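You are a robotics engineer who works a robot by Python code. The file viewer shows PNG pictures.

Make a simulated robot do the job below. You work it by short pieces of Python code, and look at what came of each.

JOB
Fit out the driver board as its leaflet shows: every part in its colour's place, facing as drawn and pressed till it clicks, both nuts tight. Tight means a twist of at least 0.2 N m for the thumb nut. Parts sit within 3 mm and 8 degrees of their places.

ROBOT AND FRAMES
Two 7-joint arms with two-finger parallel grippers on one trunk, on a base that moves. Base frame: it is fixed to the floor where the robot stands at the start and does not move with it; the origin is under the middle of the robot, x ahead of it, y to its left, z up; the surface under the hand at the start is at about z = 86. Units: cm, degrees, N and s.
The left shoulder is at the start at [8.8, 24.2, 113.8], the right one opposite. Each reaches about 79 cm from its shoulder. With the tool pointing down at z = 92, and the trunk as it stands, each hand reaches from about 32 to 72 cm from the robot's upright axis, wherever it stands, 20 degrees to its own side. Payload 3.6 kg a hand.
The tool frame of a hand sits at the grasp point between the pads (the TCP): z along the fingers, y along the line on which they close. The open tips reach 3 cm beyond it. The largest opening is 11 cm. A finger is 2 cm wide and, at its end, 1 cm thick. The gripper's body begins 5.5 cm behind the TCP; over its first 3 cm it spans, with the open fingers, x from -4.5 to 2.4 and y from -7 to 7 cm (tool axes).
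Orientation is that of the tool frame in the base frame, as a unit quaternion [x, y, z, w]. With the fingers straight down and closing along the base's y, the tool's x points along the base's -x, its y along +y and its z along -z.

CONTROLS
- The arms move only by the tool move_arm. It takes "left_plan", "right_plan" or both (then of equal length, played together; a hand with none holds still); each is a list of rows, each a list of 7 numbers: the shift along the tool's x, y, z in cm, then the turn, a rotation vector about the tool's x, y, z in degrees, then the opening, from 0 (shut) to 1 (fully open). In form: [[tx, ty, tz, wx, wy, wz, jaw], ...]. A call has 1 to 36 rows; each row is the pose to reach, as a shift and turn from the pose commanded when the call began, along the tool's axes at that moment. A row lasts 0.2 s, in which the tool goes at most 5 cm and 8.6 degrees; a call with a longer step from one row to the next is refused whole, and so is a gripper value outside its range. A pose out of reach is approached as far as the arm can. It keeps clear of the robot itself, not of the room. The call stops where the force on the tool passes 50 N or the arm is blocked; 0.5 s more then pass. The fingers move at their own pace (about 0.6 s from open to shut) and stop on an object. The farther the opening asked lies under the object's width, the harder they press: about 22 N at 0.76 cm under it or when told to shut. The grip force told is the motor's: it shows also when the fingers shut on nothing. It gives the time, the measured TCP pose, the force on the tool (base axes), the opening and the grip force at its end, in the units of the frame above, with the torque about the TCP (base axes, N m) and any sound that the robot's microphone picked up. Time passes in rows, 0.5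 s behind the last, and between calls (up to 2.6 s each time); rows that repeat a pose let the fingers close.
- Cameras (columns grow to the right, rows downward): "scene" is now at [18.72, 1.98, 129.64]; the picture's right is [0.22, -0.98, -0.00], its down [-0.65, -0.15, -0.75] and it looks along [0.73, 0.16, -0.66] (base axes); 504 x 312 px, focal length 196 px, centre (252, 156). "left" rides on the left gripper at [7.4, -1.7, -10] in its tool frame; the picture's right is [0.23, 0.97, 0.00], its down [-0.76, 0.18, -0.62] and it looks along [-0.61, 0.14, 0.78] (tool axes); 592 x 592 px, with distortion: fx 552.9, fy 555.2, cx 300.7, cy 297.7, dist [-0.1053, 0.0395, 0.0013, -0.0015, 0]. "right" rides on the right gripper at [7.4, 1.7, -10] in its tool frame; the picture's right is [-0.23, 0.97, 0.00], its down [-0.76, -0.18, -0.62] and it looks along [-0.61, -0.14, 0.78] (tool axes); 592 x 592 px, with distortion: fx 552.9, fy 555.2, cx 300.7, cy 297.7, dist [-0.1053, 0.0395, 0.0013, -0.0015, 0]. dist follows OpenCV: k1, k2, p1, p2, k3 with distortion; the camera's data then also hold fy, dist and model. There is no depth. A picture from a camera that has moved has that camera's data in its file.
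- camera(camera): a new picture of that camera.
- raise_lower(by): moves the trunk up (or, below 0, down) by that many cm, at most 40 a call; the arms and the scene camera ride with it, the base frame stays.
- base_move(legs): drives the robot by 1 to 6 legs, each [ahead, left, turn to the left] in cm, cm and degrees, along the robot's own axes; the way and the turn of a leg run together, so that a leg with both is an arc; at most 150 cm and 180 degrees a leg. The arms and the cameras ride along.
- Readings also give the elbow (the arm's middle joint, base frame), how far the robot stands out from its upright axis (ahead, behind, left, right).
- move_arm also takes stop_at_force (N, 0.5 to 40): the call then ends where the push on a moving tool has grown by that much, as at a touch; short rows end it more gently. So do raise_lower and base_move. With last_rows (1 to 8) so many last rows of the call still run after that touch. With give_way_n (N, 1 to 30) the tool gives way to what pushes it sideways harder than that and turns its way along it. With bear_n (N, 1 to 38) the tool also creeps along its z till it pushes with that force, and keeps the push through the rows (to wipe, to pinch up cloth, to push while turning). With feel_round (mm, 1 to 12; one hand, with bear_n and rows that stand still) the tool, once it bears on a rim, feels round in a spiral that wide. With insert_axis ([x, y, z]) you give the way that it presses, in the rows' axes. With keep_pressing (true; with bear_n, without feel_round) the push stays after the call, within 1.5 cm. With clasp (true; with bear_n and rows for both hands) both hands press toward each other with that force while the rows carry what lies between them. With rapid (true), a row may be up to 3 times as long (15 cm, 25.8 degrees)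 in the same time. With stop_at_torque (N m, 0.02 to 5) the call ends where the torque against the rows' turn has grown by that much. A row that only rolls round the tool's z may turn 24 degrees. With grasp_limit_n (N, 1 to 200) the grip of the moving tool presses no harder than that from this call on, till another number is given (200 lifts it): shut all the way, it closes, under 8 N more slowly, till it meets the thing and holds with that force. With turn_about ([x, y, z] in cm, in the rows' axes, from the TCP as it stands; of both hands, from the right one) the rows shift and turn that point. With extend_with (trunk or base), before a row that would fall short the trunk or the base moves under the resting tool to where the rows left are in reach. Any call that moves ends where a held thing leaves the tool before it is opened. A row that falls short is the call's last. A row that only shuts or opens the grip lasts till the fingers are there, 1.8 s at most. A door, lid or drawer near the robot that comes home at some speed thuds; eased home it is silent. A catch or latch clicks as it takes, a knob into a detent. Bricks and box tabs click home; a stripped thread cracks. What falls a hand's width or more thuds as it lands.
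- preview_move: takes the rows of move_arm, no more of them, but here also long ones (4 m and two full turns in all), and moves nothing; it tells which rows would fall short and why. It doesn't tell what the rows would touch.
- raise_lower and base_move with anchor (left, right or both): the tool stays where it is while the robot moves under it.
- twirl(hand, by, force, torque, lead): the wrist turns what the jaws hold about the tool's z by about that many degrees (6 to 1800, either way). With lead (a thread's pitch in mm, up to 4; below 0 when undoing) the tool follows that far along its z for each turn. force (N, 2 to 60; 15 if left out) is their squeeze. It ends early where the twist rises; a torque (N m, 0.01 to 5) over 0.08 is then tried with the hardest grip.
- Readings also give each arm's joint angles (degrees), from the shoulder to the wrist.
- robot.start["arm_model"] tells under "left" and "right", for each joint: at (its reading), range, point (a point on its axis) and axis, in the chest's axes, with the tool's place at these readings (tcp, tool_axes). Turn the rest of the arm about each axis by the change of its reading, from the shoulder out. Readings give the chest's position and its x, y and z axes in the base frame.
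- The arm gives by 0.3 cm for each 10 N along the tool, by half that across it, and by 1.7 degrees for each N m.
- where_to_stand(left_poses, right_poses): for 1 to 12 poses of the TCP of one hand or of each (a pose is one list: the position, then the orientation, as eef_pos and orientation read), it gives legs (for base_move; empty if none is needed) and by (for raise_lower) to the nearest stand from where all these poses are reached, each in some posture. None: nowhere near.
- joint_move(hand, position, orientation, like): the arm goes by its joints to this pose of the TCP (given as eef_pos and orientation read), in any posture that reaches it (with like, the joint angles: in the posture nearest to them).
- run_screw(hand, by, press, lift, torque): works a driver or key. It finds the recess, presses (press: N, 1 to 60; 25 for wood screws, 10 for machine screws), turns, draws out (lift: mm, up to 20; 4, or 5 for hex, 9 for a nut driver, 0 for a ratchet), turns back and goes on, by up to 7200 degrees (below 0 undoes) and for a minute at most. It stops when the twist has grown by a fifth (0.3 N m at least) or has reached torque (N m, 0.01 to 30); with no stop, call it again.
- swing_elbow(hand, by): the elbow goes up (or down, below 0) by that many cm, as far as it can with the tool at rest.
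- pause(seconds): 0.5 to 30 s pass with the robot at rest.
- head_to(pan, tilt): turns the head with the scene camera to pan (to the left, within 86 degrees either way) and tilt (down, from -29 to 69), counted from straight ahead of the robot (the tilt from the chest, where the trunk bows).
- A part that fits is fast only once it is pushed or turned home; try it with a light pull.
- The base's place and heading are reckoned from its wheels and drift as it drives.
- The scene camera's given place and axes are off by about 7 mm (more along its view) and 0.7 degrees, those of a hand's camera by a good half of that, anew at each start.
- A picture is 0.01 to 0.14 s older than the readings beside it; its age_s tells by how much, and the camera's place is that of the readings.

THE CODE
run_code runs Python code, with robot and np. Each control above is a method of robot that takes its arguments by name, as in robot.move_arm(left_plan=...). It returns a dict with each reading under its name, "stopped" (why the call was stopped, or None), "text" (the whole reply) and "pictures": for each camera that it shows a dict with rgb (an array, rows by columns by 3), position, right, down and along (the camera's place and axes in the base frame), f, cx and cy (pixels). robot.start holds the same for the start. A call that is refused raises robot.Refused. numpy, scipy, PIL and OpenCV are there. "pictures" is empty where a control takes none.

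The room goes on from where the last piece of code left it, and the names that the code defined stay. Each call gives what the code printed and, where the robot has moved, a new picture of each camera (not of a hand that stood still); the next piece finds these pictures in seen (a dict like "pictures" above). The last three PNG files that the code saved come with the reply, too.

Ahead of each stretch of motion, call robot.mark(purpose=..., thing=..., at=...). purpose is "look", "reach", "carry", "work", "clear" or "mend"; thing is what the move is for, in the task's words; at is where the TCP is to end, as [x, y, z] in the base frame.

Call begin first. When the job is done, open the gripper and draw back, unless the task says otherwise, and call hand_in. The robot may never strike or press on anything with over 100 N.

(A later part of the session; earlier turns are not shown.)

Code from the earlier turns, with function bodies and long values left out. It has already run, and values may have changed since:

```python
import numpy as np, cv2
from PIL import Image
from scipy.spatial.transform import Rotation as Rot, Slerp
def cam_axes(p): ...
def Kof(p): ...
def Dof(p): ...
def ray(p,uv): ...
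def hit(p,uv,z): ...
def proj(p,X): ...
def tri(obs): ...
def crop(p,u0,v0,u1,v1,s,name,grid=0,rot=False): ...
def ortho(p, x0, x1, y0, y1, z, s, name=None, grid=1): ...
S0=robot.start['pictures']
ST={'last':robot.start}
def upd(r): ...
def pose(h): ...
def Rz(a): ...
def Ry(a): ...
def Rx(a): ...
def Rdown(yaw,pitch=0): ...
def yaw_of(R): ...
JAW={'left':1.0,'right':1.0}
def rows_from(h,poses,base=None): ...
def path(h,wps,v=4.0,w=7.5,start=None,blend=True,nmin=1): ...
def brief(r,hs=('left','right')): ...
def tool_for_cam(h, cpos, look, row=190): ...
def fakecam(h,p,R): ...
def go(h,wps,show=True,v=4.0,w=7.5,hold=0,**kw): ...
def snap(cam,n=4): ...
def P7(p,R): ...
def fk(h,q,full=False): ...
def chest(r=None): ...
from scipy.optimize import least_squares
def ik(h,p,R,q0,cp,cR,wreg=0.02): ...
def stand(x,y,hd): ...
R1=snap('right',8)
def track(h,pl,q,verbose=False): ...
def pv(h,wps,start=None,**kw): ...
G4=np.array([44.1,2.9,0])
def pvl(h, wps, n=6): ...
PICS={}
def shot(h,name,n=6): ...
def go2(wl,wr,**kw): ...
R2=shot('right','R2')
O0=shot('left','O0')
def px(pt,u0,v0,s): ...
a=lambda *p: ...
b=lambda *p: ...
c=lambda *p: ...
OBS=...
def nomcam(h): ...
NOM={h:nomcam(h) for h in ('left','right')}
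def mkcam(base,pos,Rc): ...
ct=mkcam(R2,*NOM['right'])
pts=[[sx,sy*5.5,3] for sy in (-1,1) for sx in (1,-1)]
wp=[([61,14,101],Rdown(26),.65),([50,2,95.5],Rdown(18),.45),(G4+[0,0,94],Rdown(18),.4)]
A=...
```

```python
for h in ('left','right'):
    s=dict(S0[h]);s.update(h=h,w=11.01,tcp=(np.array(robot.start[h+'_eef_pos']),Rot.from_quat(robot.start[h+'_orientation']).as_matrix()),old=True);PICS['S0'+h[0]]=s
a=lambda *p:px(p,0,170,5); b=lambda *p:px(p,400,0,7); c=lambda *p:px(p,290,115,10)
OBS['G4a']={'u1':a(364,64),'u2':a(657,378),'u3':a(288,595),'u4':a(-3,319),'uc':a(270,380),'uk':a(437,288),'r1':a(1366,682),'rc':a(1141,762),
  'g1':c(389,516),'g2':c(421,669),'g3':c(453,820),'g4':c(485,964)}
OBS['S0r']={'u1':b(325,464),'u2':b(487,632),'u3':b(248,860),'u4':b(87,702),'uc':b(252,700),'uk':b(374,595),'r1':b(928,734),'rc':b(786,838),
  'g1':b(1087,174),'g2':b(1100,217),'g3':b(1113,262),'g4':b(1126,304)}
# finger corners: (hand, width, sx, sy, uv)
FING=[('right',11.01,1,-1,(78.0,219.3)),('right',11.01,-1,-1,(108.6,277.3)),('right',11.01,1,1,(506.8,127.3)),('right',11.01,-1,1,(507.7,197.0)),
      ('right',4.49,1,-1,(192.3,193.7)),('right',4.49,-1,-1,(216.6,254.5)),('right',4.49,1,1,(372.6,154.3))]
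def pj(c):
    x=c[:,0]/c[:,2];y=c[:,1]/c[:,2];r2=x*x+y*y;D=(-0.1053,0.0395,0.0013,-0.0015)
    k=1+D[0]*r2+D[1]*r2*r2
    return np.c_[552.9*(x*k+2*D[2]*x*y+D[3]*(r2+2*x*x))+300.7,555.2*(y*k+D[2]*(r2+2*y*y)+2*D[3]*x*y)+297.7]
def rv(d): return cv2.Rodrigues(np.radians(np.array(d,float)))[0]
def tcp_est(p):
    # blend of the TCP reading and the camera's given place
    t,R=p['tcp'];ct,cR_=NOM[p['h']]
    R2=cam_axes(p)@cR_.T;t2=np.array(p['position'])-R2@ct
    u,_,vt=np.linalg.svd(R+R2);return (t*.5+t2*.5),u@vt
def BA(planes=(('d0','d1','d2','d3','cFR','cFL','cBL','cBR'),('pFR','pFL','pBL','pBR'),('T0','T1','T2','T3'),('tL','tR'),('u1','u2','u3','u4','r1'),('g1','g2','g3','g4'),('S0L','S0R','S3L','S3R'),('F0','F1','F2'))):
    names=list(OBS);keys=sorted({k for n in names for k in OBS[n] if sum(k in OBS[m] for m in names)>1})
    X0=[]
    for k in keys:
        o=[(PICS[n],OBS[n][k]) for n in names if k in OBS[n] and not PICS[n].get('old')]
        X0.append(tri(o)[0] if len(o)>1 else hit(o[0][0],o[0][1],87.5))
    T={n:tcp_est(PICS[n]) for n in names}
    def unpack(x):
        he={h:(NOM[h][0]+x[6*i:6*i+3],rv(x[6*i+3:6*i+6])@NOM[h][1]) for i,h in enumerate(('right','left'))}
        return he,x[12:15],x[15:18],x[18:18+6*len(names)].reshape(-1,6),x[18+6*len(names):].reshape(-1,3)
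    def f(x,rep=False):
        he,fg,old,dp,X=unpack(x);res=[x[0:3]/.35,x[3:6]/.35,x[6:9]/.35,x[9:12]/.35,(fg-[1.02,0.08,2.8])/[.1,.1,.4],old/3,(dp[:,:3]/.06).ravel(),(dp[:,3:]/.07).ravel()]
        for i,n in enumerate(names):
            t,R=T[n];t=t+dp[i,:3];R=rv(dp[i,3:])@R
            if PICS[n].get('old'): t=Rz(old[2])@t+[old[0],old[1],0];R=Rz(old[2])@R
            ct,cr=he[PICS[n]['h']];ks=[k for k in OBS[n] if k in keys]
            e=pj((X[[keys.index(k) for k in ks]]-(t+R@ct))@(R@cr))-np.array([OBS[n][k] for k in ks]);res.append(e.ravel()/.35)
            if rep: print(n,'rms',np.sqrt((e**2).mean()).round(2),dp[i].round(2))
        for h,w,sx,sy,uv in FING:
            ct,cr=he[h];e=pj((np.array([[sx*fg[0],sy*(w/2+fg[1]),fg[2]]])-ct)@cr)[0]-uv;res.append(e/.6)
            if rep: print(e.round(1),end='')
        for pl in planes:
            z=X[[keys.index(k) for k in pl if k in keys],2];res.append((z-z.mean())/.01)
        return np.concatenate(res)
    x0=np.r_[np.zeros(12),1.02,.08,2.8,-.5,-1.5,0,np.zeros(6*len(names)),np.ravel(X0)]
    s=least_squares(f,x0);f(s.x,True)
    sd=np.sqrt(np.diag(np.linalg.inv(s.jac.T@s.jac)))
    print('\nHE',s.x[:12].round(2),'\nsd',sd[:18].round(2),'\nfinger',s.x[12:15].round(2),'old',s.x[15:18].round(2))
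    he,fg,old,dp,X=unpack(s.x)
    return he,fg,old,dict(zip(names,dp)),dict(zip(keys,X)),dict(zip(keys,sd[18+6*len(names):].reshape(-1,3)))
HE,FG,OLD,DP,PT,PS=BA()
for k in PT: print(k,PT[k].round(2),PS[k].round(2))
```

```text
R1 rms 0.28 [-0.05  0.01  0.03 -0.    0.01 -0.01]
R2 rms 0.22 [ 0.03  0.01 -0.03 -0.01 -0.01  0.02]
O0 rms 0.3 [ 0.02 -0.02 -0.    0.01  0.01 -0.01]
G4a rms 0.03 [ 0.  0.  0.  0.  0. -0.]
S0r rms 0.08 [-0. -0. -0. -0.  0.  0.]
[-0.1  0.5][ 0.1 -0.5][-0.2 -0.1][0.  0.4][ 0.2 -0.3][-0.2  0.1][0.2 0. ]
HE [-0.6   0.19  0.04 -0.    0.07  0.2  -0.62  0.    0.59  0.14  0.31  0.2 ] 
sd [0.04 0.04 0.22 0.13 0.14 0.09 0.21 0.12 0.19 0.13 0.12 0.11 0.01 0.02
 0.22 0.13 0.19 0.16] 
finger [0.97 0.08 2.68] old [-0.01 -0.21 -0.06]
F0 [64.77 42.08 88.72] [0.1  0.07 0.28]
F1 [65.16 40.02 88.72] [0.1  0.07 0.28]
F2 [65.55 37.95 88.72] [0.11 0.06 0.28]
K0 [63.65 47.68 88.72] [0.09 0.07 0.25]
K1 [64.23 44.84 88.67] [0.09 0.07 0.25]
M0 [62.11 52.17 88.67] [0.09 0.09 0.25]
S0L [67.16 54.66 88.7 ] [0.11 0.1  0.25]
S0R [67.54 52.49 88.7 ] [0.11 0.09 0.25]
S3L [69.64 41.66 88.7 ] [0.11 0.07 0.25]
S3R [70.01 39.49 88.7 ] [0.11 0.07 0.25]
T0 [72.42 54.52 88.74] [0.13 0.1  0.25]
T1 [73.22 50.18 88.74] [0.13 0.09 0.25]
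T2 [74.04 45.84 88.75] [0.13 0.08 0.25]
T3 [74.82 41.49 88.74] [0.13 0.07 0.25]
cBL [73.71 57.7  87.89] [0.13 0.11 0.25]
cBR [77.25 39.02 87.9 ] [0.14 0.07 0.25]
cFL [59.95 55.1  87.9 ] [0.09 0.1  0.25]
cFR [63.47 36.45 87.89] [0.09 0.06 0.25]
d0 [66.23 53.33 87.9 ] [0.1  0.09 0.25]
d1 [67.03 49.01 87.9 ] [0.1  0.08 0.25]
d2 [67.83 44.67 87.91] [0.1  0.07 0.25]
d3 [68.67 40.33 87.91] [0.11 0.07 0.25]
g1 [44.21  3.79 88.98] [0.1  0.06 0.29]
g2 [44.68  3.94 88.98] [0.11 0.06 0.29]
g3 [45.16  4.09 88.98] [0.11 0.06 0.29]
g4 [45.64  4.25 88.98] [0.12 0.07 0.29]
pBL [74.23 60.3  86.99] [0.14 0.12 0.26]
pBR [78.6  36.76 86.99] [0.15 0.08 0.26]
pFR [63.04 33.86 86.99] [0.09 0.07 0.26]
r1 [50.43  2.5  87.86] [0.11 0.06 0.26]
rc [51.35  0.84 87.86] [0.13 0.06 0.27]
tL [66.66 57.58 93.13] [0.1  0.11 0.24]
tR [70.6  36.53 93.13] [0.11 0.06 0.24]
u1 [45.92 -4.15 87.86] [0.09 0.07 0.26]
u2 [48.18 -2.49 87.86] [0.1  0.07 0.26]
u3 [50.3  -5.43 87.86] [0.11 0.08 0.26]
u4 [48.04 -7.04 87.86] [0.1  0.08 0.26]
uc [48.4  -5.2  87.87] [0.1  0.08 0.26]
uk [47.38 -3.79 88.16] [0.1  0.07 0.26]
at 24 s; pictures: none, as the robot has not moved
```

```python
Bc=np.mean([PT[k] for k in ('cFL','cFR','cBL','cBR')],0); BTH=10.65
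BR_=Rz(BTH-90)   # board X right, Y away
for k in PT:
    if k[0] not in 'gur': print(k,(BR_.T@(PT[k]-Bc)).round(2),end='; ')
print()
def campose(p,refined=True):
    if refined and 'cam' in p: return p['cam']
    t,R=tcp_est(p);ct,cr=HE[p['h']];return t+R@ct,R@cr
def calcam(p): return mkcam(p,*campose(p))
for n in ('R1','R2','O0','G4a'):
    t,R=tcp_est(PICS[n]);t=t+DP[n][:3];R=rv(DP[n][3:])@R;ct,cr=HE[PICS[n]['h']];PICS[n]['cam']=(t+R@ct,R@cr)
from scipy.ndimage import map_coordinates, gaussian_filter
def box(cx,cy,z0,z1,lx,ly): return (np.array([cx-lx/2,cy-ly/2,z0]),np.array([cx+lx/2,cy+ly/2,z1]))
def rect(cx,cy,z,lx,ly):
    c=[np.array([cx+sx*lx/2,cy+sy*ly/2,z]) for sx,sy in ((-1,-1),(1,-1),(1,1),(-1,1))]
    return [(c[i],c[(i+1)%4]) for i in range(4)]
def bedges(b,top=True,vert=True,bot=True):
    lo,hi=b;m=(lo+hi)/2;d=hi-lo;T=rect(m[0],m[1],hi[2],d[0],d[1]);B=rect(m[0],m[1],lo[2],d[0],d[1])
    return (T if top else [])+(B if bot else [])+([(t[0],u[0]) for t,u in zip(T,B)] if vert else [])
def circ(cx,cy,z,r,n=16):
    c=[np.array([cx+r*np.cos(t),cy+r*np.sin(t),z]) for t in np.arange(n)*2*np.pi/n];return [(c[i],c[(i+1)%n]) for i in range(n)]
def occluded(X,o,boxes,t,R,pad=-0.012):
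    Xl=(X-t)@R;ol=(o-t)@R;d=ol-Xl;d=np.where(np.abs(d)<1e-9,1e-9,d);occ=np.zeros(len(X),bool)
    for lo,hi in boxes:
        a=(lo-pad-Xl)/d;b=(hi+pad-Xl)/d
        t0=np.minimum(a,b).max(1);t1=np.maximum(a,b).min(1);occ|=(t1>np.maximum(t0,0))&(t0<1)
    return occ
def hand_boxes(w):
    B=[(np.array([-4.5,-7.5,-9]),np.array([2.0,7.5,-5.6]))]
    for s in (-1,1):
        for z0,z1,th in ((0.6,FG[2],1.0),(-6,0.8,1.75)):
            y=sorted([s*w/2,s*(w/2+th+.08)]);B.append((np.array([-1.02,y[0],z0]),np.array([1.02,y[1],z1])))
    return B
def tool_of(p,cam=None):
    o,Rc=cam or campose(p);ct,cr=HE[p['h']];R=Rc@cr.T;return o-R@ct,R
def prep(p):
    if 'fl' not in p: p['fl']=gaussian_filter(np.sqrt(p['rgb'].astype('f4')/255+.004)*255,(0.6,0.6,0))
    return p['fl']
def efit(views,model,x0,sig,Rs=(6,4,2.5,1.5,1.5),step=0.08,thr=3.0,extra=None,verbose=True):
    """model(x,i)->(edges,boxes,t,R,cam or None); views: list of pictures; sig: prior sd"""
    x0=np.array(x0,float);x=x0.copy();sig=np.array(sig,float)
    def pts(x,i,idx):
        E,B,t,R,cam=model(x,i);E=np.array(E);o,Rc=cam or campose(views[i])
        X=(E[idx[0],0]+(E[idx[0],1]-E[idx[0],0])*idx[1][:,None])@R.T+t
        return X,pj((X-o)@Rc)
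    for Rr in Rs:
        data=[]
        for i,p in enumerate(views):
            E,B,t,R,cam=model(x,i);E=np.array(E);o,Rc=cam or campose(p)
            L=np.linalg.norm(E[:,1]-E[:,0],axis=1);ii=[];ss=[]
            for j,l in enumerate(L):
                n=int(min(max(l/step-1,1),40));ii+=[j]*n;ss+=list((np.arange(n)+1)/(n+1))
            idx=(np.array(ii),np.array(ss));X,uv=pts(x,i,idx);_,uv2=pts(x,i,(idx[0],idx[1]+.01))
            ok=~occluded(X,o,B,t,R)&(uv>4).all(1)&(uv<587).all(1)&(((X-o)@Rc)[:,2]>3)
            cc=(X-o)@Rc;ok&=(np.hypot(cc[:,0],cc[:,1])/cc[:,2]<.9)
            ok&=~occluded(X,o,hand_boxes(p['w']),*tool_of(p,(o,Rc)),pad=0.06)
            for (bb,tt,RR) in (extra(i) if extra else []): ok&=~occluded(X,o,bb,tt,RR,pad=0.04)
            tg=uv2-uv;tg/=np.linalg.norm(tg,axis=1,keepdims=True)+1e-12;nr=np.c_[-tg[:,1],tg[:,0]]
            idx=(idx[0][ok],idx[1][ok]);uv=uv[ok];nr=nr[ok];tg=tg[ok]
            s=np.arange(-Rr-.75,Rr+.76,.25);fl=prep(p);prof=0
            for dt in (-1,0,1):
                Q=uv[:,None]+nr[:,None]*s[None,:,None]+tg[:,None]*dt
                prof=prof+np.stack([map_coordinates(fl[...,ch],[Q[...,1],Q[...,0]],order=1,mode='nearest') for ch in range(3)],-1)/3
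            g=np.linalg.norm(prof[:,4:]-prof[:,:-4],axis=2);sm=s[2:-2]
            pk=np.zeros_like(g,bool);pk[:,1:-1]=(g[:,1:-1]>=g[:,:-2])&(g[:,1:-1]>g[:,2:])
            sc_=np.where(pk,np.sqrt(g)*np.exp(-.5*(sm/(Rr*.9))**2),0);k=np.clip(sc_.argmax(1),1,len(sm)-2);r_=np.arange(len(g))
            gm,g0,gp=g[r_,k-1],g[r_,k],g[r_,k+1];off=sm[k]+.25*np.clip(.5*(gm-gp)/(gm-2*g0+gp-1e-9),-1,1)
            good=(sc_.max(1)>0)&(g0>thr) if len(g) else np.zeros(0,bool)
            data.append(((idx[0][good],idx[1][good]),(uv+nr*off[:,None])[good],nr[good],np.minimum(g0[good]/12,1)**.5,len(g)))
        def f(x,raw=False):
            r=[((pts(x,i,d[0])[1]-d[1])*d[2]).sum(1)*(1 if raw else d[3]) for i,d in enumerate(data)]
            if raw: return r
            r=np.concatenate(r);c=max(Rr/3.5,.45);r=np.sign(r)*c*np.sqrt(np.log1p((r/c)**2))
            return np.r_[r/.8,(x-x0)/sig]
        s_=least_squares(f,x,x_scale=sig,max_nfev=12);x=s_.x
    r=f(x,True);sd=np.sqrt(np.diag(np.linalg.inv(s_.jac.T@s_.jac)))
    if verbose: print('fit: n',[(len(a),d[4]) for a,d in zip(r,data)],'med',[round(float(np.median(np.abs(a))),2) for a in r if len(a)])
    return x,sd
def overlay(p,items,name,s=6,cam=None,margin=25,roi=None,raw=True):
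    o,Rc=cam or campose(p);segs=[]
    for E,B,t,R,col in items:
        E=np.array(E);ss=np.linspace(0,1,13)
        X=(E[:,None,0]+(E[:,1]-E[:,0])[:,None]*ss[None,:,None]).reshape(-1,3)@R.T+t
        ok=~occluded(X,o,B,t,R)&(((X-o)@Rc)[:,2]>3);segs.append((pj((X-o)@Rc).reshape(-1,13,2),ok.reshape(-1,13),col))
    if roi is None:
        al=np.concatenate([u[k] for u,k,c in segs]);u0,v0=np.clip(al.min(0)-margin,0,591).astype(int);u1,v1=np.clip(al.max(0)+margin,0,592).astype(int)
    else: u0,v0,u1,v1=roi
    s=min(s,(640 if raw else 1300)/(u1-u0),800/(v1-v0))
    im=cv2.resize(p['rgb'][v0:v1,u0:u1],None,fx=s,fy=s,interpolation=cv2.INTER_CUBIC);im0=im.copy()
    for u,k,col in segs:
        q=(((u-[u0,v0]+.5)*s-.5)*16).clip(-1e6,1e6).astype(int)
        for e in range(len(q)):
            for j in range(12):
                if k[e,j] and k[e,j+1]: cv2.line(im,tuple(map(int,q[e,j])),tuple(map(int,q[e,j+1])),col,1,cv2.LINE_AA,4)
    if raw: im=np.concatenate([im0,im],1)
    if name: Image.fromarray(im).save(name)
    return im
# board model
BP=dict(tx=4.42,ty=5.15,tl=2.45,tw=1.1,tli=1.95,twi=.65,h=.84,sy=0.0,sg=1.1,sl=3.3,sw=.55,sli=2.9,swi=.17,
        mx=-6.2,my=-4.65,mg=.76,ml=4.3,k0=-1.5,k1=1.4,ky=-4.7,kw=1.55,kl=2.1,kwi=1.1,kli=1.65,f0=4.2,fp=2.1,fy=-4.7,fl=2.05,fw=.55,pw=19,pd=14)
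def board_model(b,only=None):
    E={};B=[];h=b['h']
    def sock(n,cx,cy,lx,ly,ix=None,iy=None):
        bb=box(cx,cy,0,h,lx,ly);B.append(bb);E.setdefault(n,[]).extend(bedges(bb)+(rect(cx,cy,h,ix,iy) if ix else []))
    for i in range(4):
        X=(i-1.5)*b['tx'];sock('T%d'%i,X,b['ty'],b['tl'],b['tw'],b['tli'],b['twi'])
        for s in (-1,1): sock('S%d'%i,X+s*b['sg'],b['sy'],b['sw'],b['sl'],b['swi'],b['sli'])
    for s in (-1,1): sock('M',b['mx'],b['my']+s*b['mg'],b['ml'],b['sw'],b['ml']-b['sl']+b['sli'],b['swi'])
    for i in (0,1): sock('K%d'%i,b['k%d'%i],b['ky'],b['kw'],b['kl'],b['kwi'],b['kli'])
    for i in range(3): sock('F%d'%i,b['f0']+i*b['fp'],b['fy'],b['fw'],b['fl'],b['fw']-b['sw']+b['swi'],b['fl']-b['sl']+b['sli'])
    E['pcb']=rect(0,0,0,b['pw'],b['pd'])
    for s in (-1,1): B.append(box(s*10.7,0,-.9,5.3,1.15,1.15))
    return [e for n in E if only is None or n in only for e in E[n]],B
for n in ('R2','O0'):
    overlay(PICS[n],[(*board_model(BP),Bc,BR_,(255,0,255))],n+'.png',raw=False)
```

```text
F0 [ 4.19 -4.68  0.83]; F1 [ 6.29 -4.68  0.83]; F2 [ 8.4  -4.68  0.83]; K0 [-1.52 -4.74  0.82]; K1 [ 1.38 -4.7   0.78]; M0 [-6.21 -5.43  0.77]; S0L [-7.72 -0.01  0.8 ]; S0R [-5.52 -0.03  0.8 ]; S3L [5.51 0.02 0.8 ]; S3R [ 7.71 -0.01  0.8 ]; T0 [-6.61  5.14  0.85]; T1 [-2.2   5.12  0.85]; T2 [2.21 5.12 0.85]; T3 [6.64 5.09 0.84]; cBL [-9.51  7.   -0.  ]; cBR [9.51 7.01 0.  ]; cFL [-9.49 -7.01  0.01]; cFR [ 9.49 -7.   -0.01]; d0 [-6.59 -1.17  0.01]; d1 [-2.2  -1.18  0.01]; d2 [ 2.22 -1.19  0.01]; d3 [ 6.63 -1.18  0.01]; pBL [-11.97   7.98  -0.91]; pBR [11.98  7.93 -0.91]; pFR [11.95 -7.9  -0.91]; tL [-10.69   0.04   5.23]; tR [10.72  0.02  5.24];
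at 24 s; pictures: R2.png, O0.png
```

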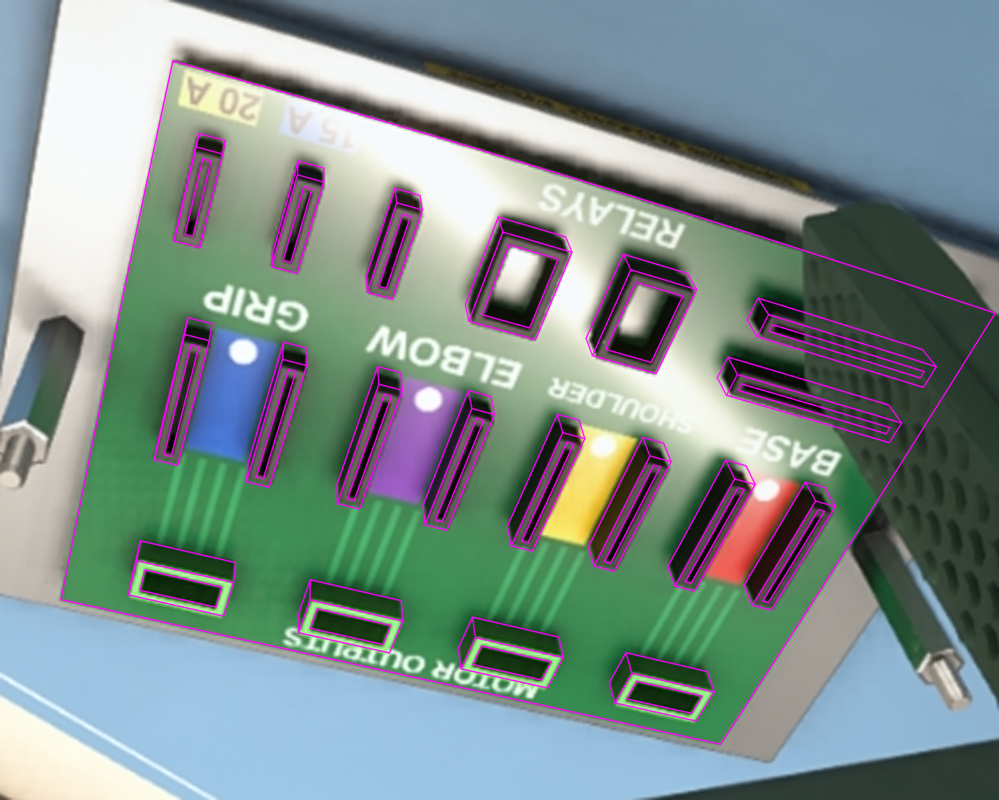

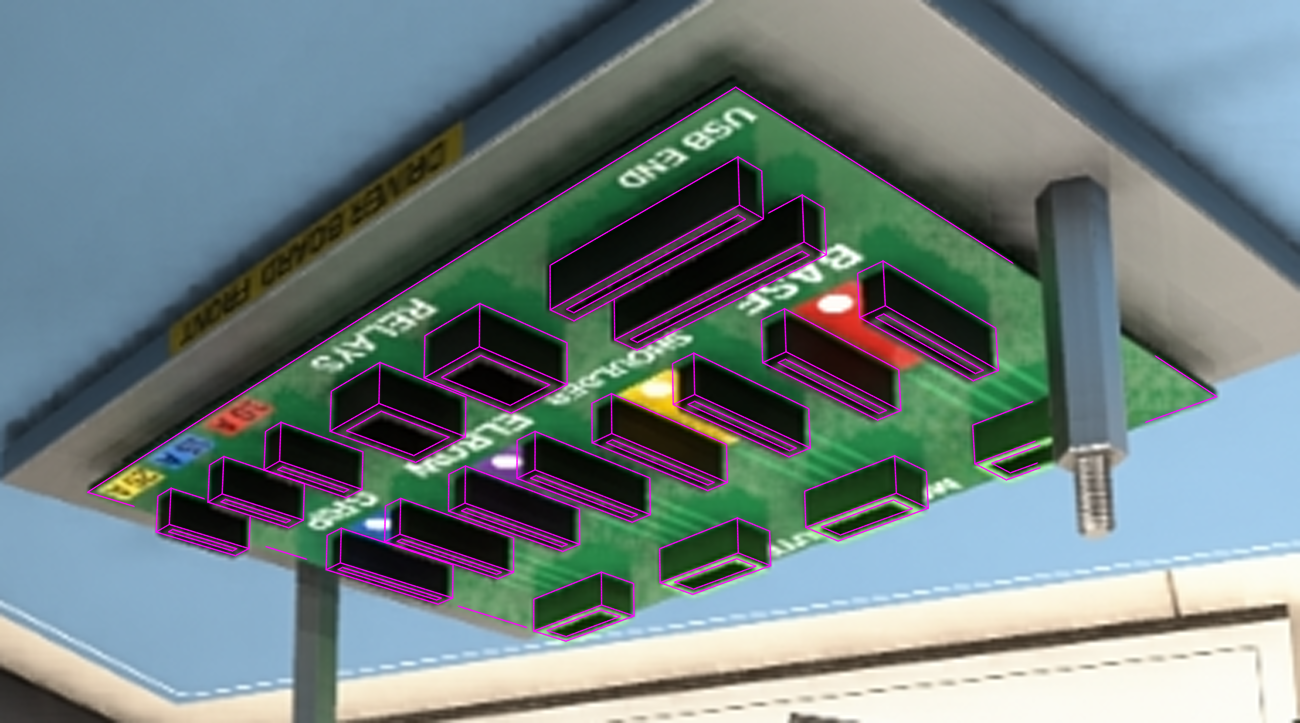

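```python
import time
def dcam(cam,d,pivot):
    o,Rc=cam;Q=rv(d[3:]);return pivot+Q@(o-pivot)+d[:3],Q@Rc
ks=[k for k in BP if k not in ('pw','pd')];vs=[PICS[n] for n in ('R1','R2','O0')]
def m(x,i):
    b=dict(BP);b.update(zip(ks,x[18:]));return (*board_model(b),Bc,BR_,dcam(vs[i]['cam'],x[6*i:6*i+6],Bc))
t0=time.time()
x,sd=efit(vs,m,np.r_[np.zeros(18),[BP[k] for k in ks]],np.r_[[.05,.05,.05,.1,.1,.1]*3,[.08]*len(ks)],Rs=(2,1.5,1.2),step=.2)
print(time.time()-t0,x[:18].round(2));BP.update(zip(ks,x[18:].round(3).tolist()));print(BP)
for i,p in enumerate(vs): p['cam']=dcam(p['cam'],x[6*i:6*i+6],Bc)
# terminal block; origin at the centre of the top face, X along the row of screws
TP=dict(l=2.2,w=1.15,h=1.45,pl=1.85,pw=.62,ph=.75,sr=.16,sp=.5,sz=.03)
def term_model(b):
    B=[box(0,0,-b['h'],0,b['l'],b['w']),box(0,0,-b['h']-b['ph'],-b['h'],b['pl'],b['pw'])]
    E=bedges(B[0])+bedges(B[1],top=False)
    for i in range(4): E+=circ((i-1.5)*b['sp'],0,b['sz'],b['sr'],10)
    return E,B
t,R=tcp_est(PICS['S0r']);t=Rz(OLD[2])@(t+DP['S0r'][:3])+[OLD[0],OLD[1],0];R=Rz(OLD[2])@rv(DP['S0r'][3:])@R
PICS['S0r']['cam']=(t+R@HE['right'][0],R@HE['right'][1])
ks=list(TP);vs=[A,PICS['S0r']]
def m(x,i):
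    b=dict(TP);b.update(zip(ks,x[4:]));return (*term_model(b),x[:3],Rz(x[3]),None)
x,sd=efit(vs,m,np.r_[44.92,4.02,88.95,17.8,[TP[k] for k in ks]],np.r_[.1,.1,.05,2,.2,.2,.3,.05,.1,.2,.03,.02,.01])
print(x.round(3),sd.round(3))
TP.update(zip(ks,x[4:].round(3).tolist()));G4p=x[:4]
for p,n in zip(vs,'ab'): overlay(p,[(*term_model(TP),x[:3],Rz(x[3]),(255,0,255))],n+'.png',margin=10)
```

```text
fit: n [(1619, 1701), (1439, 1497), (1440, 1565)] med [0.21, 0.15, 0.26]
14.327688217163086 [ 0.01  0.01 -0.05 -0.    0.01  0.02  0.01  0.01 -0.07  0.13 -0.06  0.13
  0.02  0.01 -0.06 -0.02  0.02  0.02]
{'tx': 4.406, 'ty': 5.133, 'tl': 2.382, 'tw': 1.201, 'tli': 1.915, 'twi': 0.69, 'h': 0.85, 'sy': 0.026, 'sg': 1.1, 'sl': 3.033, 'sw': 0.583, 'sli': 3.058, 'swi': 0.174, 'mx': -6.21, 'my': -4.719, 'mg': 0.748, 'ml': 4.235, 'k0': -1.503, 'k1': 1.401, 'ky': -4.676, 'kw': 1.465, 'kl': 2.048, 'kwi': 1.047, 'kli': 1.65, 'f0': 4.2, 'fp': 2.109, 'fy': -4.664, 'fl': 1.962, 'fw': 0.609, 'pw': 19, 'pd': 14}
fit: n [(216, 218), (209, 217)] med [0.28, 0.14]
[4.4913e+01 4.0170e+00 8.8955e+01 1.7788e+01 2.2630e+00 1.1470e+00
 1.5090e+00 1.8340e+00 6.2000e-01 5.5300e-01 1.4900e-01 4.9900e-01
 3.7000e-02] [0.009 0.004 0.018 0.195 0.01  0.006 0.024 0.048 0.1   0.07  0.004 0.005
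 0.008]
at 24 s; pictures: a.png, b.png
```

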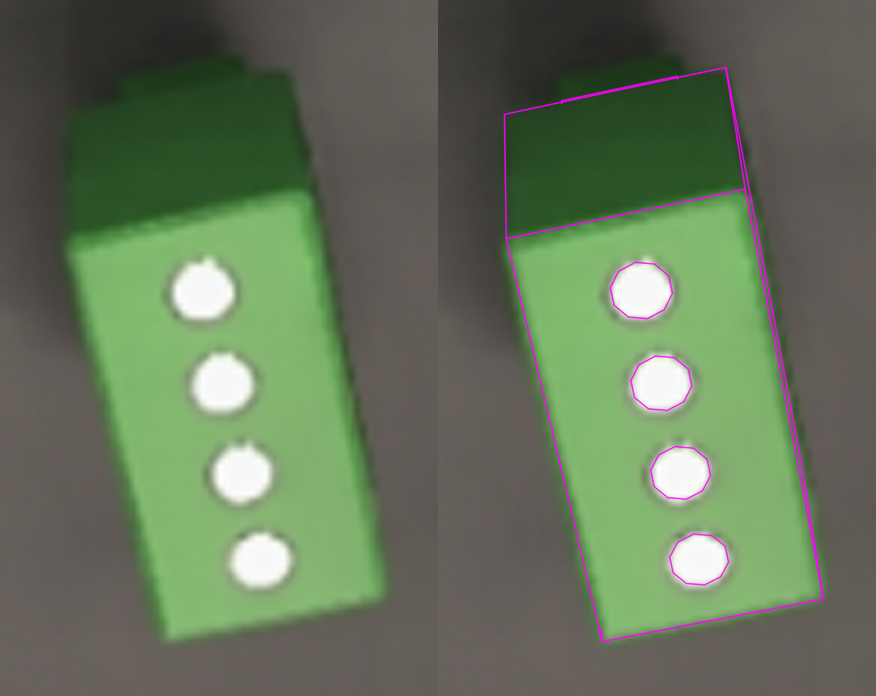

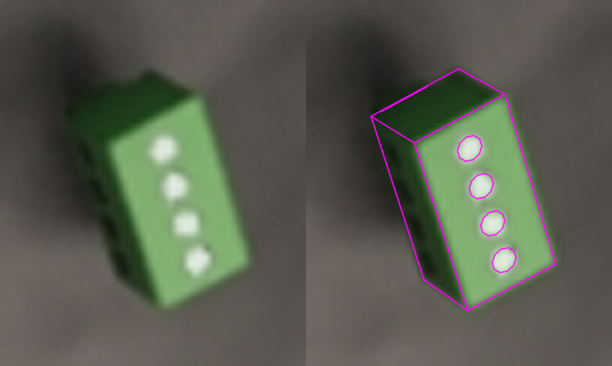

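```python
TP.update(ph=.8,pl=1.85);BP.update(sl=3.3,sli=2.9)
ZT=FG[2]
def W(X,Y,Z=0): return Bc+BR_@np.array([X,Y,Z],float)
def jw(cm): return float(np.clip(cm/11.0,0,1))
def play(h,pl,base=None,show=True,**kw):
    r=upd(robot.move_arm(**{h+'_plan':rows_from(h,pl,base)},**kw));JAW[h]=pl[-1][2]
    if show: brief(r,(h,))
    return r
def line(a,b,n,j0,j1,ease=True):
    out=[];w=Rot.from_matrix(a[1].T@b[1]).as_rotvec()
    for t in np.arange(1,n+1)/n:
        s=t*t*(3-2*t) if ease else t
        out.append((a[0]+(b[0]-a[0])*s,a[1]@Rot.from_rotvec(w*s).as_matrix(),j0+(j1-j0)*s))
    return out
def grasp(pic,xy,yaw,tipz,open_cm,thing,n=5,shut=0.0,**kw):
    cur=tool_of(pic);tgt=np.array([xy[0],xy[1],tipz+ZT]);R=Rdown(yaw)
    robot.mark(purpose='reach',thing=thing,at=[float(v) for v in tgt])
    w=Rot.from_matrix(cur[1].T@R).as_rotvec();pl=[]
    n=max(n,int(np.ceil(np.degrees(np.linalg.norm(w))/3.2)))
    for t in np.arange(1,n+1)/n:
        s=t*t*(3-2*t);t2=min(t*1.6,1);s2=t2*t2*(3-2*t2)
        p=cur[0]+(tgt-cur[0])*np.array([s2,s2,s]);pl.append((p,cur[1]@Rot.from_rotvec(w*s2).as_matrix(),JAW['right']+(jw(open_cm)-JAW['right'])*s2))
    pl+=[pl[-1]]+[(tgt,R,shut)]*2
    return play('right',pl,cur,**kw)
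r=grasp(A,G4p[:2],G4p[3],G4p[2]-1.15,2.6,'green terminal block')
Bp=shot('right','G4b')
t,R=tool_of(Bp)
def m(x,i): return (*term_model(TP),x[:3],rv([x[4],x[5],0])@Rz(x[3]),None)
x,sd=efit([Bp],m,np.r_[G4p,0,0],[.15,.15,.1,3,2,2]);print(x.round(2),sd.round(2),'in tool',(R.T@(x[:3]-t)).round(2),t.round(2))
overlay(Bp,[(*m(x,0)[:4],(255,0,255))],'a.png',margin=50)
```

```text
t=25.9 stop=None
 right pos [44.72, 4.12, 90.59] yaw 17.7 zax [ 0.005  0.007 -1.   ] F [-0.6, 0.6, 0.1] M [0.02, 0.0, -0.03] w 1.12 gf 21.7 q [63.3, 104.4, -127.2, 135.9, -158.6, 50.3, -127.1]
 left_mean force: [-0.12, -0.05, 0.02]
 right_mean force: [0.26, 0.15, 0.03]
 right joints allow a turn about the tool's z of: [310.0, -50.0]
fit: n [(76, 79)] med [0.27]
[44.8   4.18 89.18 17.71 -0.33 -0.39] [0.02 0.01 0.04 0.59 0.43 0.33] in tool [-0.11  0.02  1.43] [44.69  4.12 90.61]
at 26 s; pictures: scene, right, a.png
```

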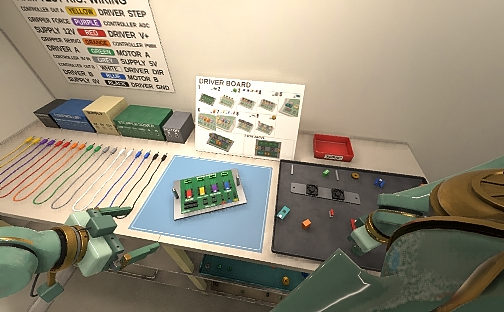

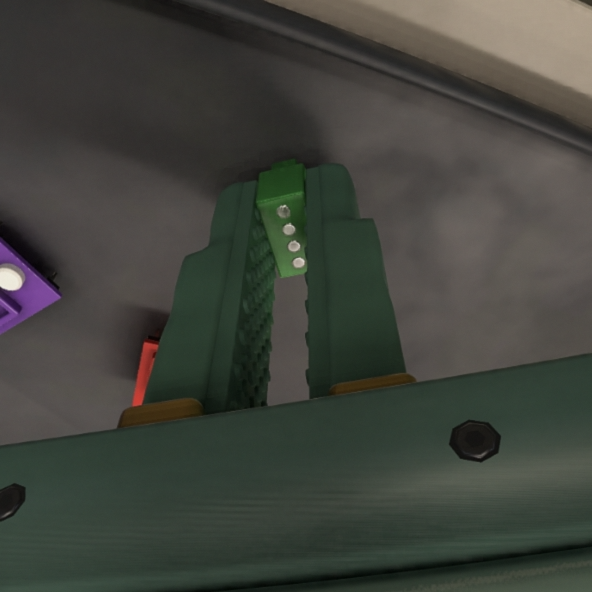

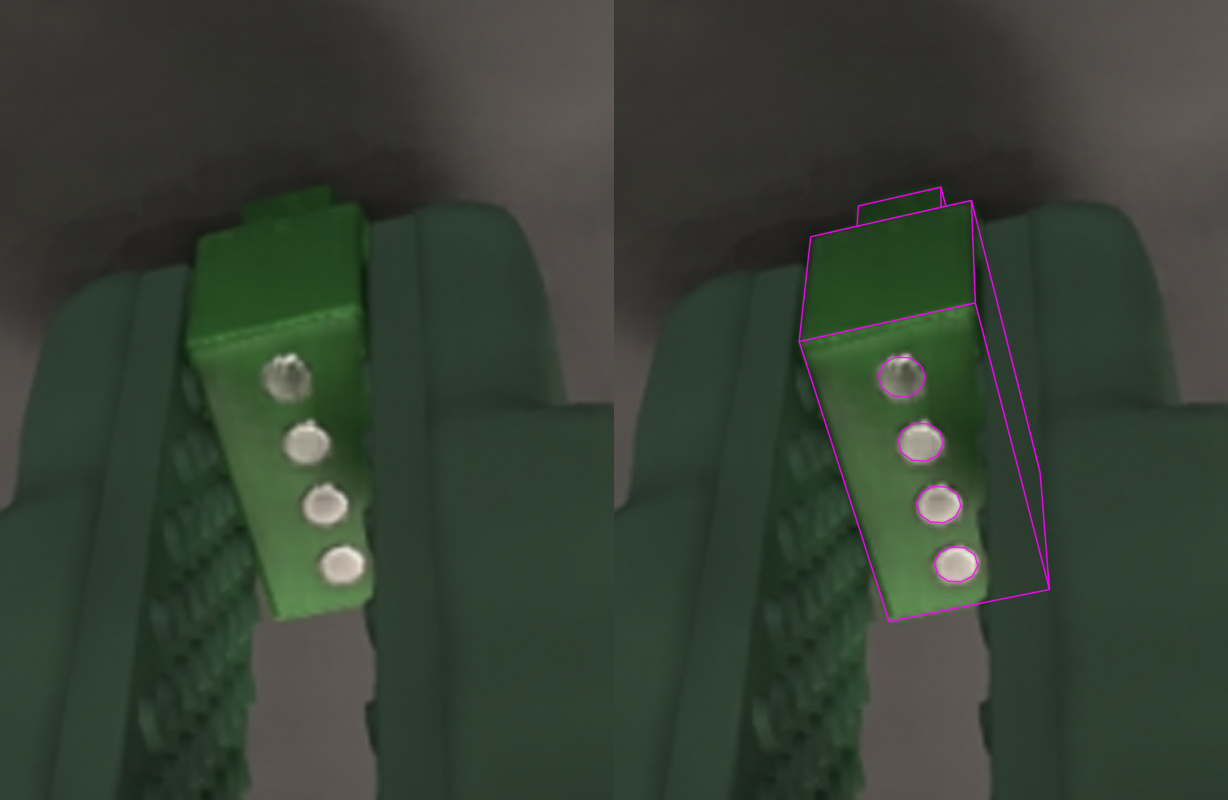

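```python
YB=BTH-90
cur=pose('right')
hov=W(6.61,BP['ty'],BP['h']+0.7+2.3+1.43)
wp=[(cur[0]+[1,0,3.5],Rdown(17),0),([60,8,98.5],Rdown(-25),0),([75,30,99],Rdown(-68),0),(hov+[0,0,3.5],Rdown(YB),0),(hov,Rdown(YB),0)]
robot.mark(purpose='carry',thing='green terminal block',at=[float(v) for v in hov])
if pv('right',wp):
    r=go('right',wp,hold=1);print(hov)
    A=shot('right','T3a');O=shot('left','T3o')
```

```text
19 every row is in reach
t=30.4 stop=None
 right pos [74.68, 41.69, 92.87] yaw -79.3 zax [-0.002 -0.009 -1.   ] F [0.8, 0.2, -0.2] M [-0.05, -0.01, 0.01] w 1.12 gf 22.3 q [74.6, 28.1, -93.2, 60.6, -123.8, 85.4, -61.4]
 right joints allow a turn about the tool's z of: [250.0, -110.0]
[74.86194484 41.52063418 93.17785963]
at 30 s; pictures: scene, right
```

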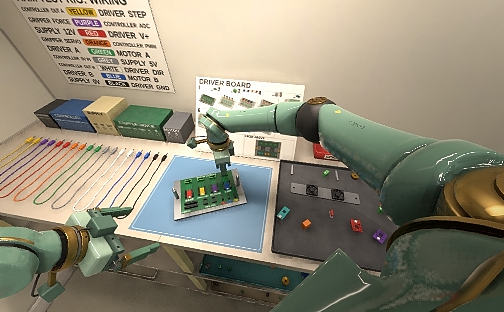

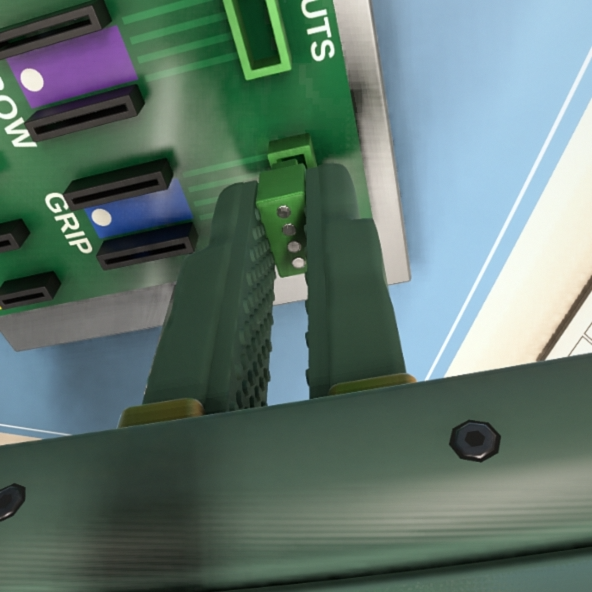

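```python
FIT=[]   # fitted parts: (boxes,t,R)
def locate(p,held=None,Rs=(10,6,3,2,1.3),sig=(.2,.2,.1,.3,.3,.4),only=None,cam0=None,other=None,edges_of_fitted=False):
    c0=cam0 or campose(p,False);piv=tool_of(p,c0)[0]+[0,0,-4] if p['h']=='right' else Bc
    E,B=board_model(BP,only)
    def m(x,i): return E,B,Bc,BR_,dcam(c0,x,piv)
    ex=[f[1:] for f in FIT]+([held] if held else [])+([other] if other else [])
    x,sd=efit([p],m,np.zeros(6),sig,Rs=Rs,step=.15,extra=lambda i:ex)
    p['cam']=dcam(c0,x,piv);print('  cam shift',x.round(2),'sd',sd.round(2));return x
tH=np.array([-.11,.02,1.43])
t,R=tool_of(A);held=(term_model(TP)[1],t+R@tH,Rz(yaw_of(R)))
locate(A,held)
t,R=tool_of(A);held=(term_model(TP)[1],t+R@tH,Rz(yaw_of(R)))
locate(O,held,cam0=O0['cam'],Rs=(3,2,1.3),other=(hand_boxes(A['w']),t,R))
def fit_held(vs,mod,tH,RH,sig=(.15,.1,.1,1.5,1.5,1.5),Rs=(5,3,2,1.3)):
    t,R=tool_of(vs[0]);E,B=mod
    def m(x,i): return E,B,t+R@x[:3],R@rv(x[3:])@RH,None
    hb=hand_boxes(vs[0]['w']);bb=board_model(BP)[1]
    x,sd=efit(vs,m,np.r_[tH,0,0,0],sig,Rs=Rs,extra=lambda i:([] if i==0 else [(hb,t,R),(bb,Bc,BR_)]+[f[1:] for f in FIT]))
    print('  in tool',x.round(2),'sd',sd.round(2));return x[:3],rv(x[3:])@RH
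RH0=Rdown(0).T
tH,RH=fit_held([A,O],term_model(TP),tH,RH0)
t,R=tool_of(A);pt,pR=t+R@tH,R@RH
print('part in board',(BR_.T@(pt-Bc)).round(3),Rot.from_matrix(BR_.T@pR).as_rotvec(degrees=True).round(2),'tool',t.round(2))
it=[(*board_model(BP),Bc,BR_,(255,0,255)),(*term_model(TP),pt,pR,(255,255,0))]
overlay(A,it,'a.png',roi=(0,0,420,330),raw=False)
overlay(O,it,'b.png',roi=(270,170,370,270))
```

```text
fit: n [(565, 628)] med [0.19]
  cam shift [ 0.05  0.05 -0.09 -0.18 -0.25  0.15] sd [0.   0.01 0.02 0.11 0.11 0.05]
fit: n [(1907, 2089)] med [0.27]
  cam shift [ 0.06  0.   -0.01 -0.03 -0.02 -0.02] sd [0.02 0.02 0.01 0.04 0.04 0.05]
fit: n [(77, 81), (91, 92)] med [0.35, 0.27]
  in tool [-0.18 -0.01  1.57  0.29  0.07 -0.39] sd [0.01 0.01 0.01 0.35 0.29 0.58]
part in board [6.554 4.976 3.365] [-0.26 -0.64  0.65] tool [74.66 41.74 92.83]
at 30 s; pictures: a.png, b.png
```

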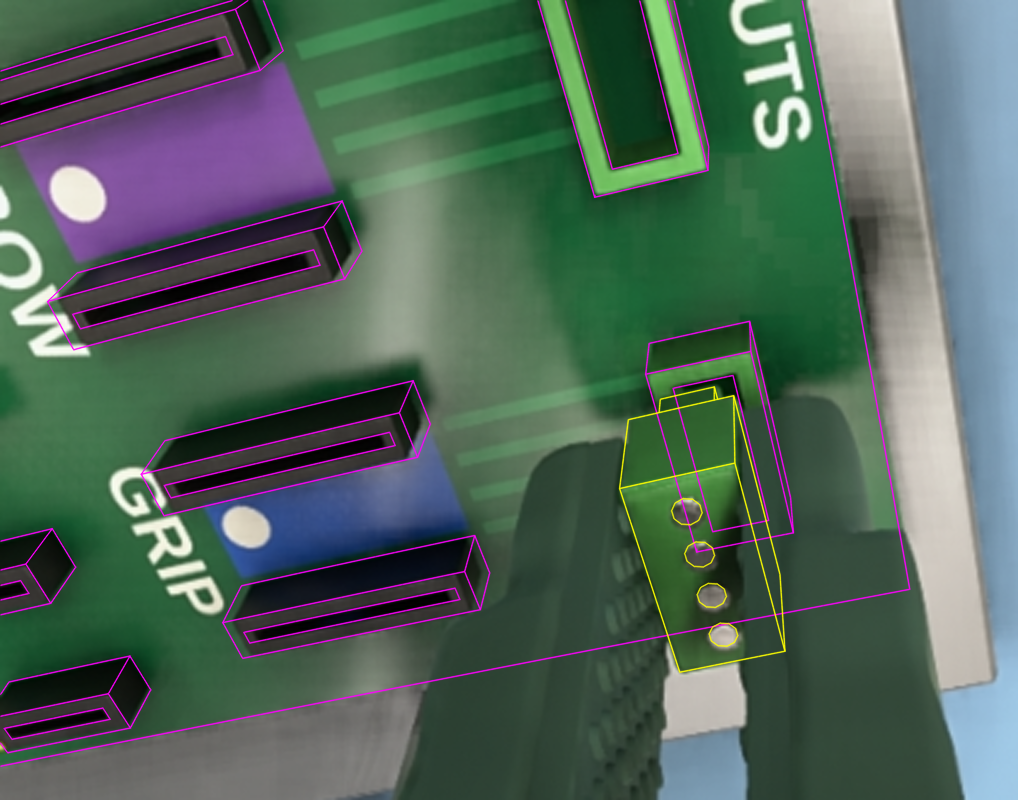

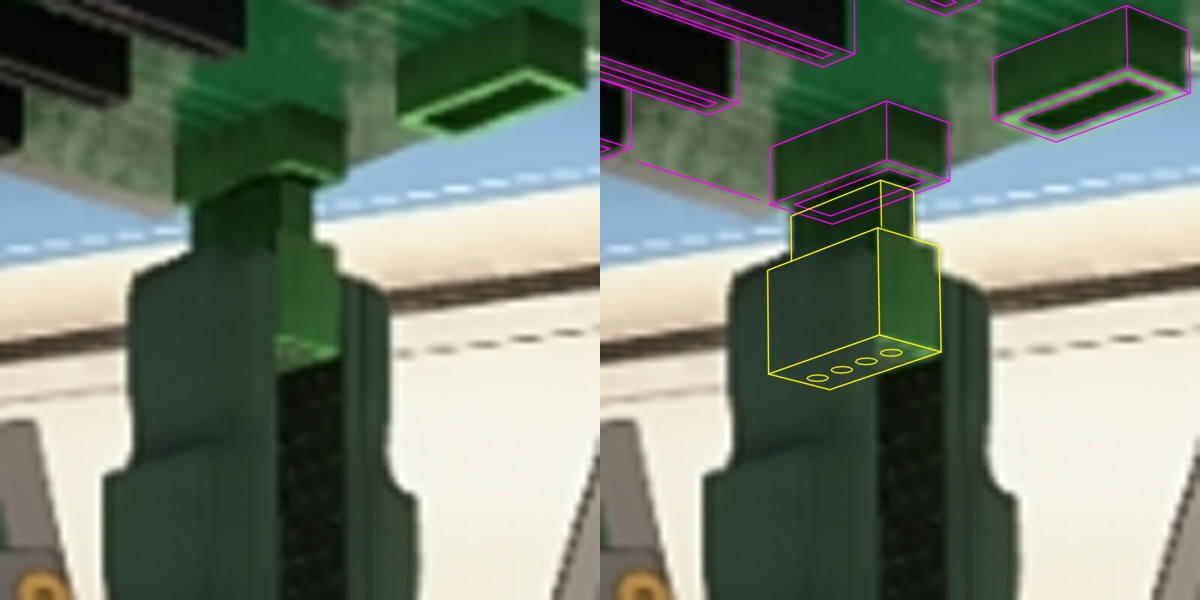

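```python
def tool_for_part(pt,pR,tH,RH):
    R=pR@RH.T;return pt-R@tH,R
cur=tool_of(A)
def at(z): return tool_for_part(W(1.5*BP['tx'],BP['ty'],z),BR_,tH,RH)
z0=3.365;zs=BP['h']+TP['h']
pl=[(*at(z0),0)]*2+[(*at(z),0) for z in np.arange(z0-.12,zs-.2,-.12)]
robot.mark(purpose='work',thing='green terminal block',at=[float(v) for v in at(zs)[0]])
r=play('right',pl,cur,stop_at_force=6);print(at(zs)[0].round(2));print([l for l in r['text'].split('\n') if ':' not in l or 'sound' in l])
A=shot('right','T3b');O=shot('left','T3p')
def where(A,O,mod,tH,RH,refit=True):
    t,R=tool_of(A);locate(A,(mod[1],t+R@tH,R@RH),Rs=(8,4,2,1.3))
    O['cam']=OC
    if refit: tH,RH=fit_held([A,O],mod,tH,RH)
    t,R=tool_of(A);pt,pR=t+R@tH,R@RH
    print('part in board',(BR_.T@(pt-Bc)).round(3),Rot.from_matrix(BR_.T@pR).as_rotvec(degrees=True).round(2),'tool',t.round(2))
    return tH,RH,pt,pR
OC=PICS['T3o']['cam']
tH,RH,pt,pR=where(A,O,term_model(TP),tH,RH)
it=[(*board_model(BP),Bc,BR_,(255,0,255)),(*term_model(TP),pt,pR,(255,255,0))]
overlay(O,it,'b.png',roi=(270,170,370,250))
```

```text
t=33.2 stop=stopped in row 12 (right hand): the force on the tool changed by as much as was asked; the commanded pose now lies on the row's line, as far along as the tool got
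 right pos [74.92, 41.72, 92.0] yaw -80.0 zax [-0.004  0.001 -1.   ] F [-2.9, 0.0, -0.6] M [-0.14, 0.01, 0.02] w 1.12 gf 22.0 q [73.4, 27.5, -92.6, 58.6, -123.3, 83.9, -61.5]
 right joints allow a turn about the tool's z of: [250.0, -110.0]
 heard: snap
 stopped in row 12 (right hand): the force on the tool changed by as much as was asked; the commanded pose now lies on the row's line, as far along as the tool got
[74.83 41.7  91.83]
[]
fit: n [(503, 571)] med [0.18]
  cam shift [ 0.03  0.09 -0.09 -0.19 -0.22  0.16] sd [0.   0.01 0.01 0.11 0.11 0.05]
fit: n [(71, 81), (42, 43)] med [0.34, 0.29]
  in tool [-0.19 -0.01  1.57  0.34 -1.03  0.18] sd [0.01 0.01 0.02 0.55 0.26 0.61]
part in board [6.61  5.143 2.448] [-0.69 -1.08 -0.31] tool [74.85 41.71 91.91]
at 33 s; pictures: scene, right, b.png
```

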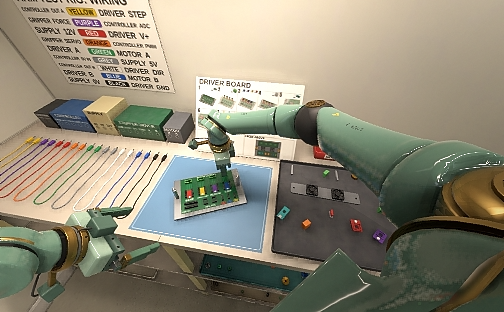

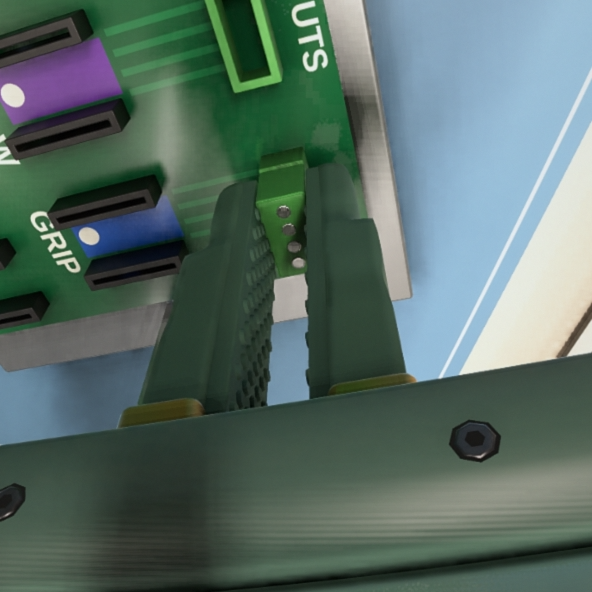

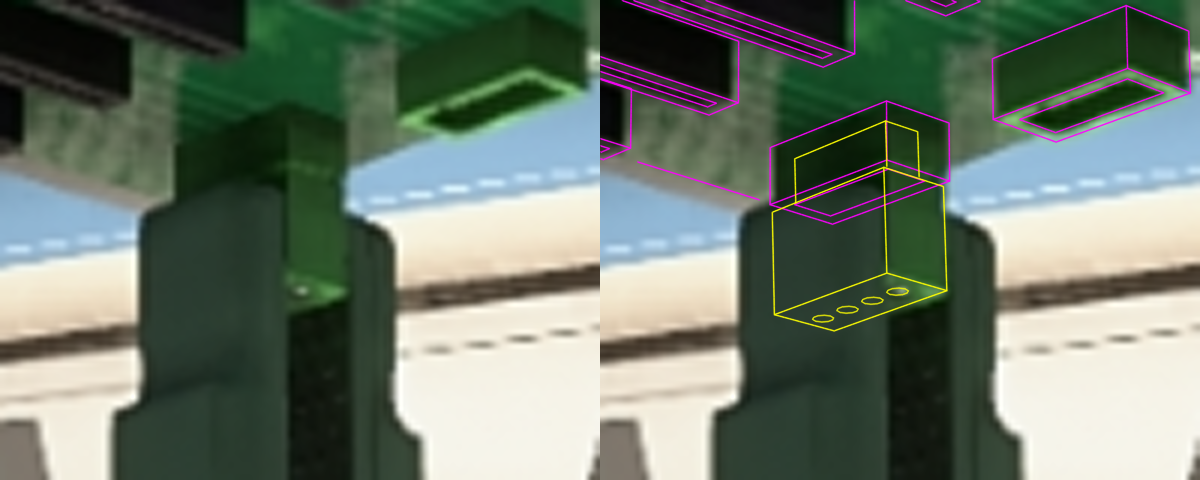

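```python
def dz_rows(zs,j=0.0): return [[0,0,float(z),0,0,0,j] for z in zs]
robot.mark(purpose='work',thing='green terminal block',at=ST['last']['right_eef_pos'])
r=upd(robot.move_arm(right_plan=dz_rows([.1,.2,.3,.35,.35,.35])));brief(r,('right',))
O=shot('left','T3q',3);O['cam']=OC
r=upd(robot.move_arm(right_plan=dz_rows([-.2,-.4,-.47,-.47,-.47])));brief(r,('right',))
O2=shot('left','T3r',3);O2['cam']=OC
ims=[cv2.resize(p['rgb'][180:240,285:345],None,fx=7,fy=7,interpolation=cv2.INTER_CUBIC) for p in (PICS['T3p'],O,O2)]
Image.fromarray(np.concatenate(ims,1)).save('a.png')
```

```text
t=34.4 stop=None
 right pos [74.92, 41.72, 92.0] yaw -80.0 zax [-0.003  0.003 -1.   ] F [-4.0, 0.4, 8.6] M [-0.15, 0.01, -0.04] w 1.12 gf 21.8 q [73.4, 27.5, -92.6, 58.4, -123.2, 83.8, -61.5]
 left_mean force: [0.12, -0.35, -0.15]
 right_mean force: [-3.04, 0.26, 8.05]
 right joints allow a turn about the tool's z of: [250.0, -110.0]
t=35.5 stop=None
 right pos [74.92, 41.71, 92.0] yaw -80.0 zax [-0.001  0.008 -1.   ] F [-2.9, 1.9, -0.9] M [-0.06, -0.01, -0.04] w 1.12 gf 22.5 q [73.4, 27.8, -92.6, 58.9, -123.2, 83.7, -61.3]
 left_mean force: [0.07, -0.45, 0.01]
 right_mean force: [-2.37, 1.72, -0.83]
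 right joints allow a turn about the tool's z of: [250.0, -110.0]
at 36 s; pictures: scene, a.png
```

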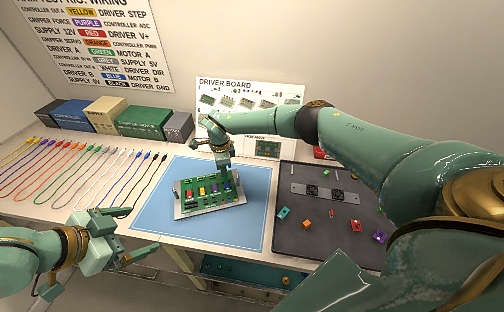

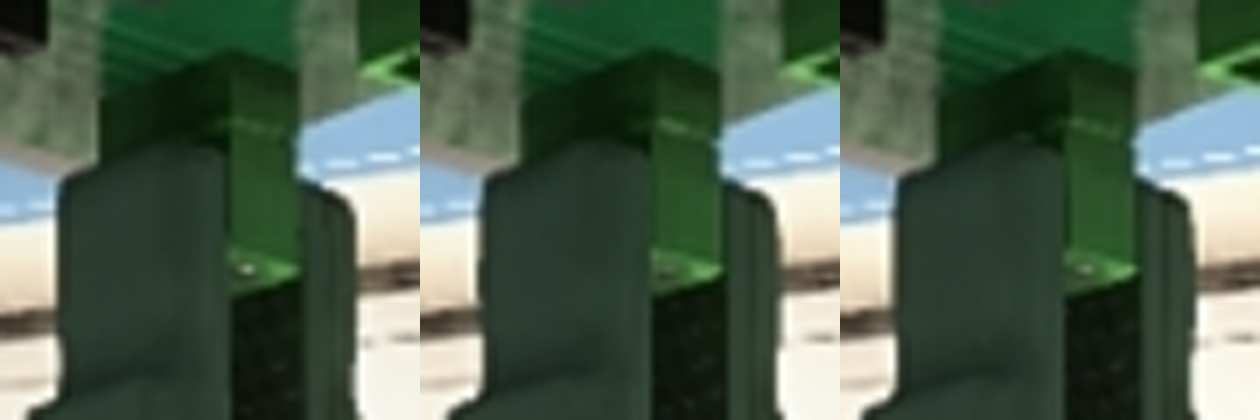

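```python
r=upd(robot.move_arm(right_plan=dz_rows([-.08,-.15,-.15,-.15])));brief(r,('right',))
def drv_guess(p,uv,z): return hit(calcam(p),uv,z)
S=PICS['S0r']
crop(S,170,70,460,340,4.5,'a.png',grid=20)
```

```text
t=36.4 stop=None
 right pos [74.93, 41.71, 92.0] yaw -80.0 zax [-0.005  0.004 -1.   ] F [-2.6, 0.7, -5.0] M [-0.03, -0.02, -0.04] w 1.12 gf 21.5 q [73.4, 27.7, -92.6, 58.9, -123.2, 83.8, -61.3]
 left_mean force: [0.27, -0.22, 0.15]
 right_mean force: [-2.42, 0.64, -5.09]
 right joints allow a turn about the tool's z of: [250.0, -110.0]
at 36 s; pictures: scene, a.png
```

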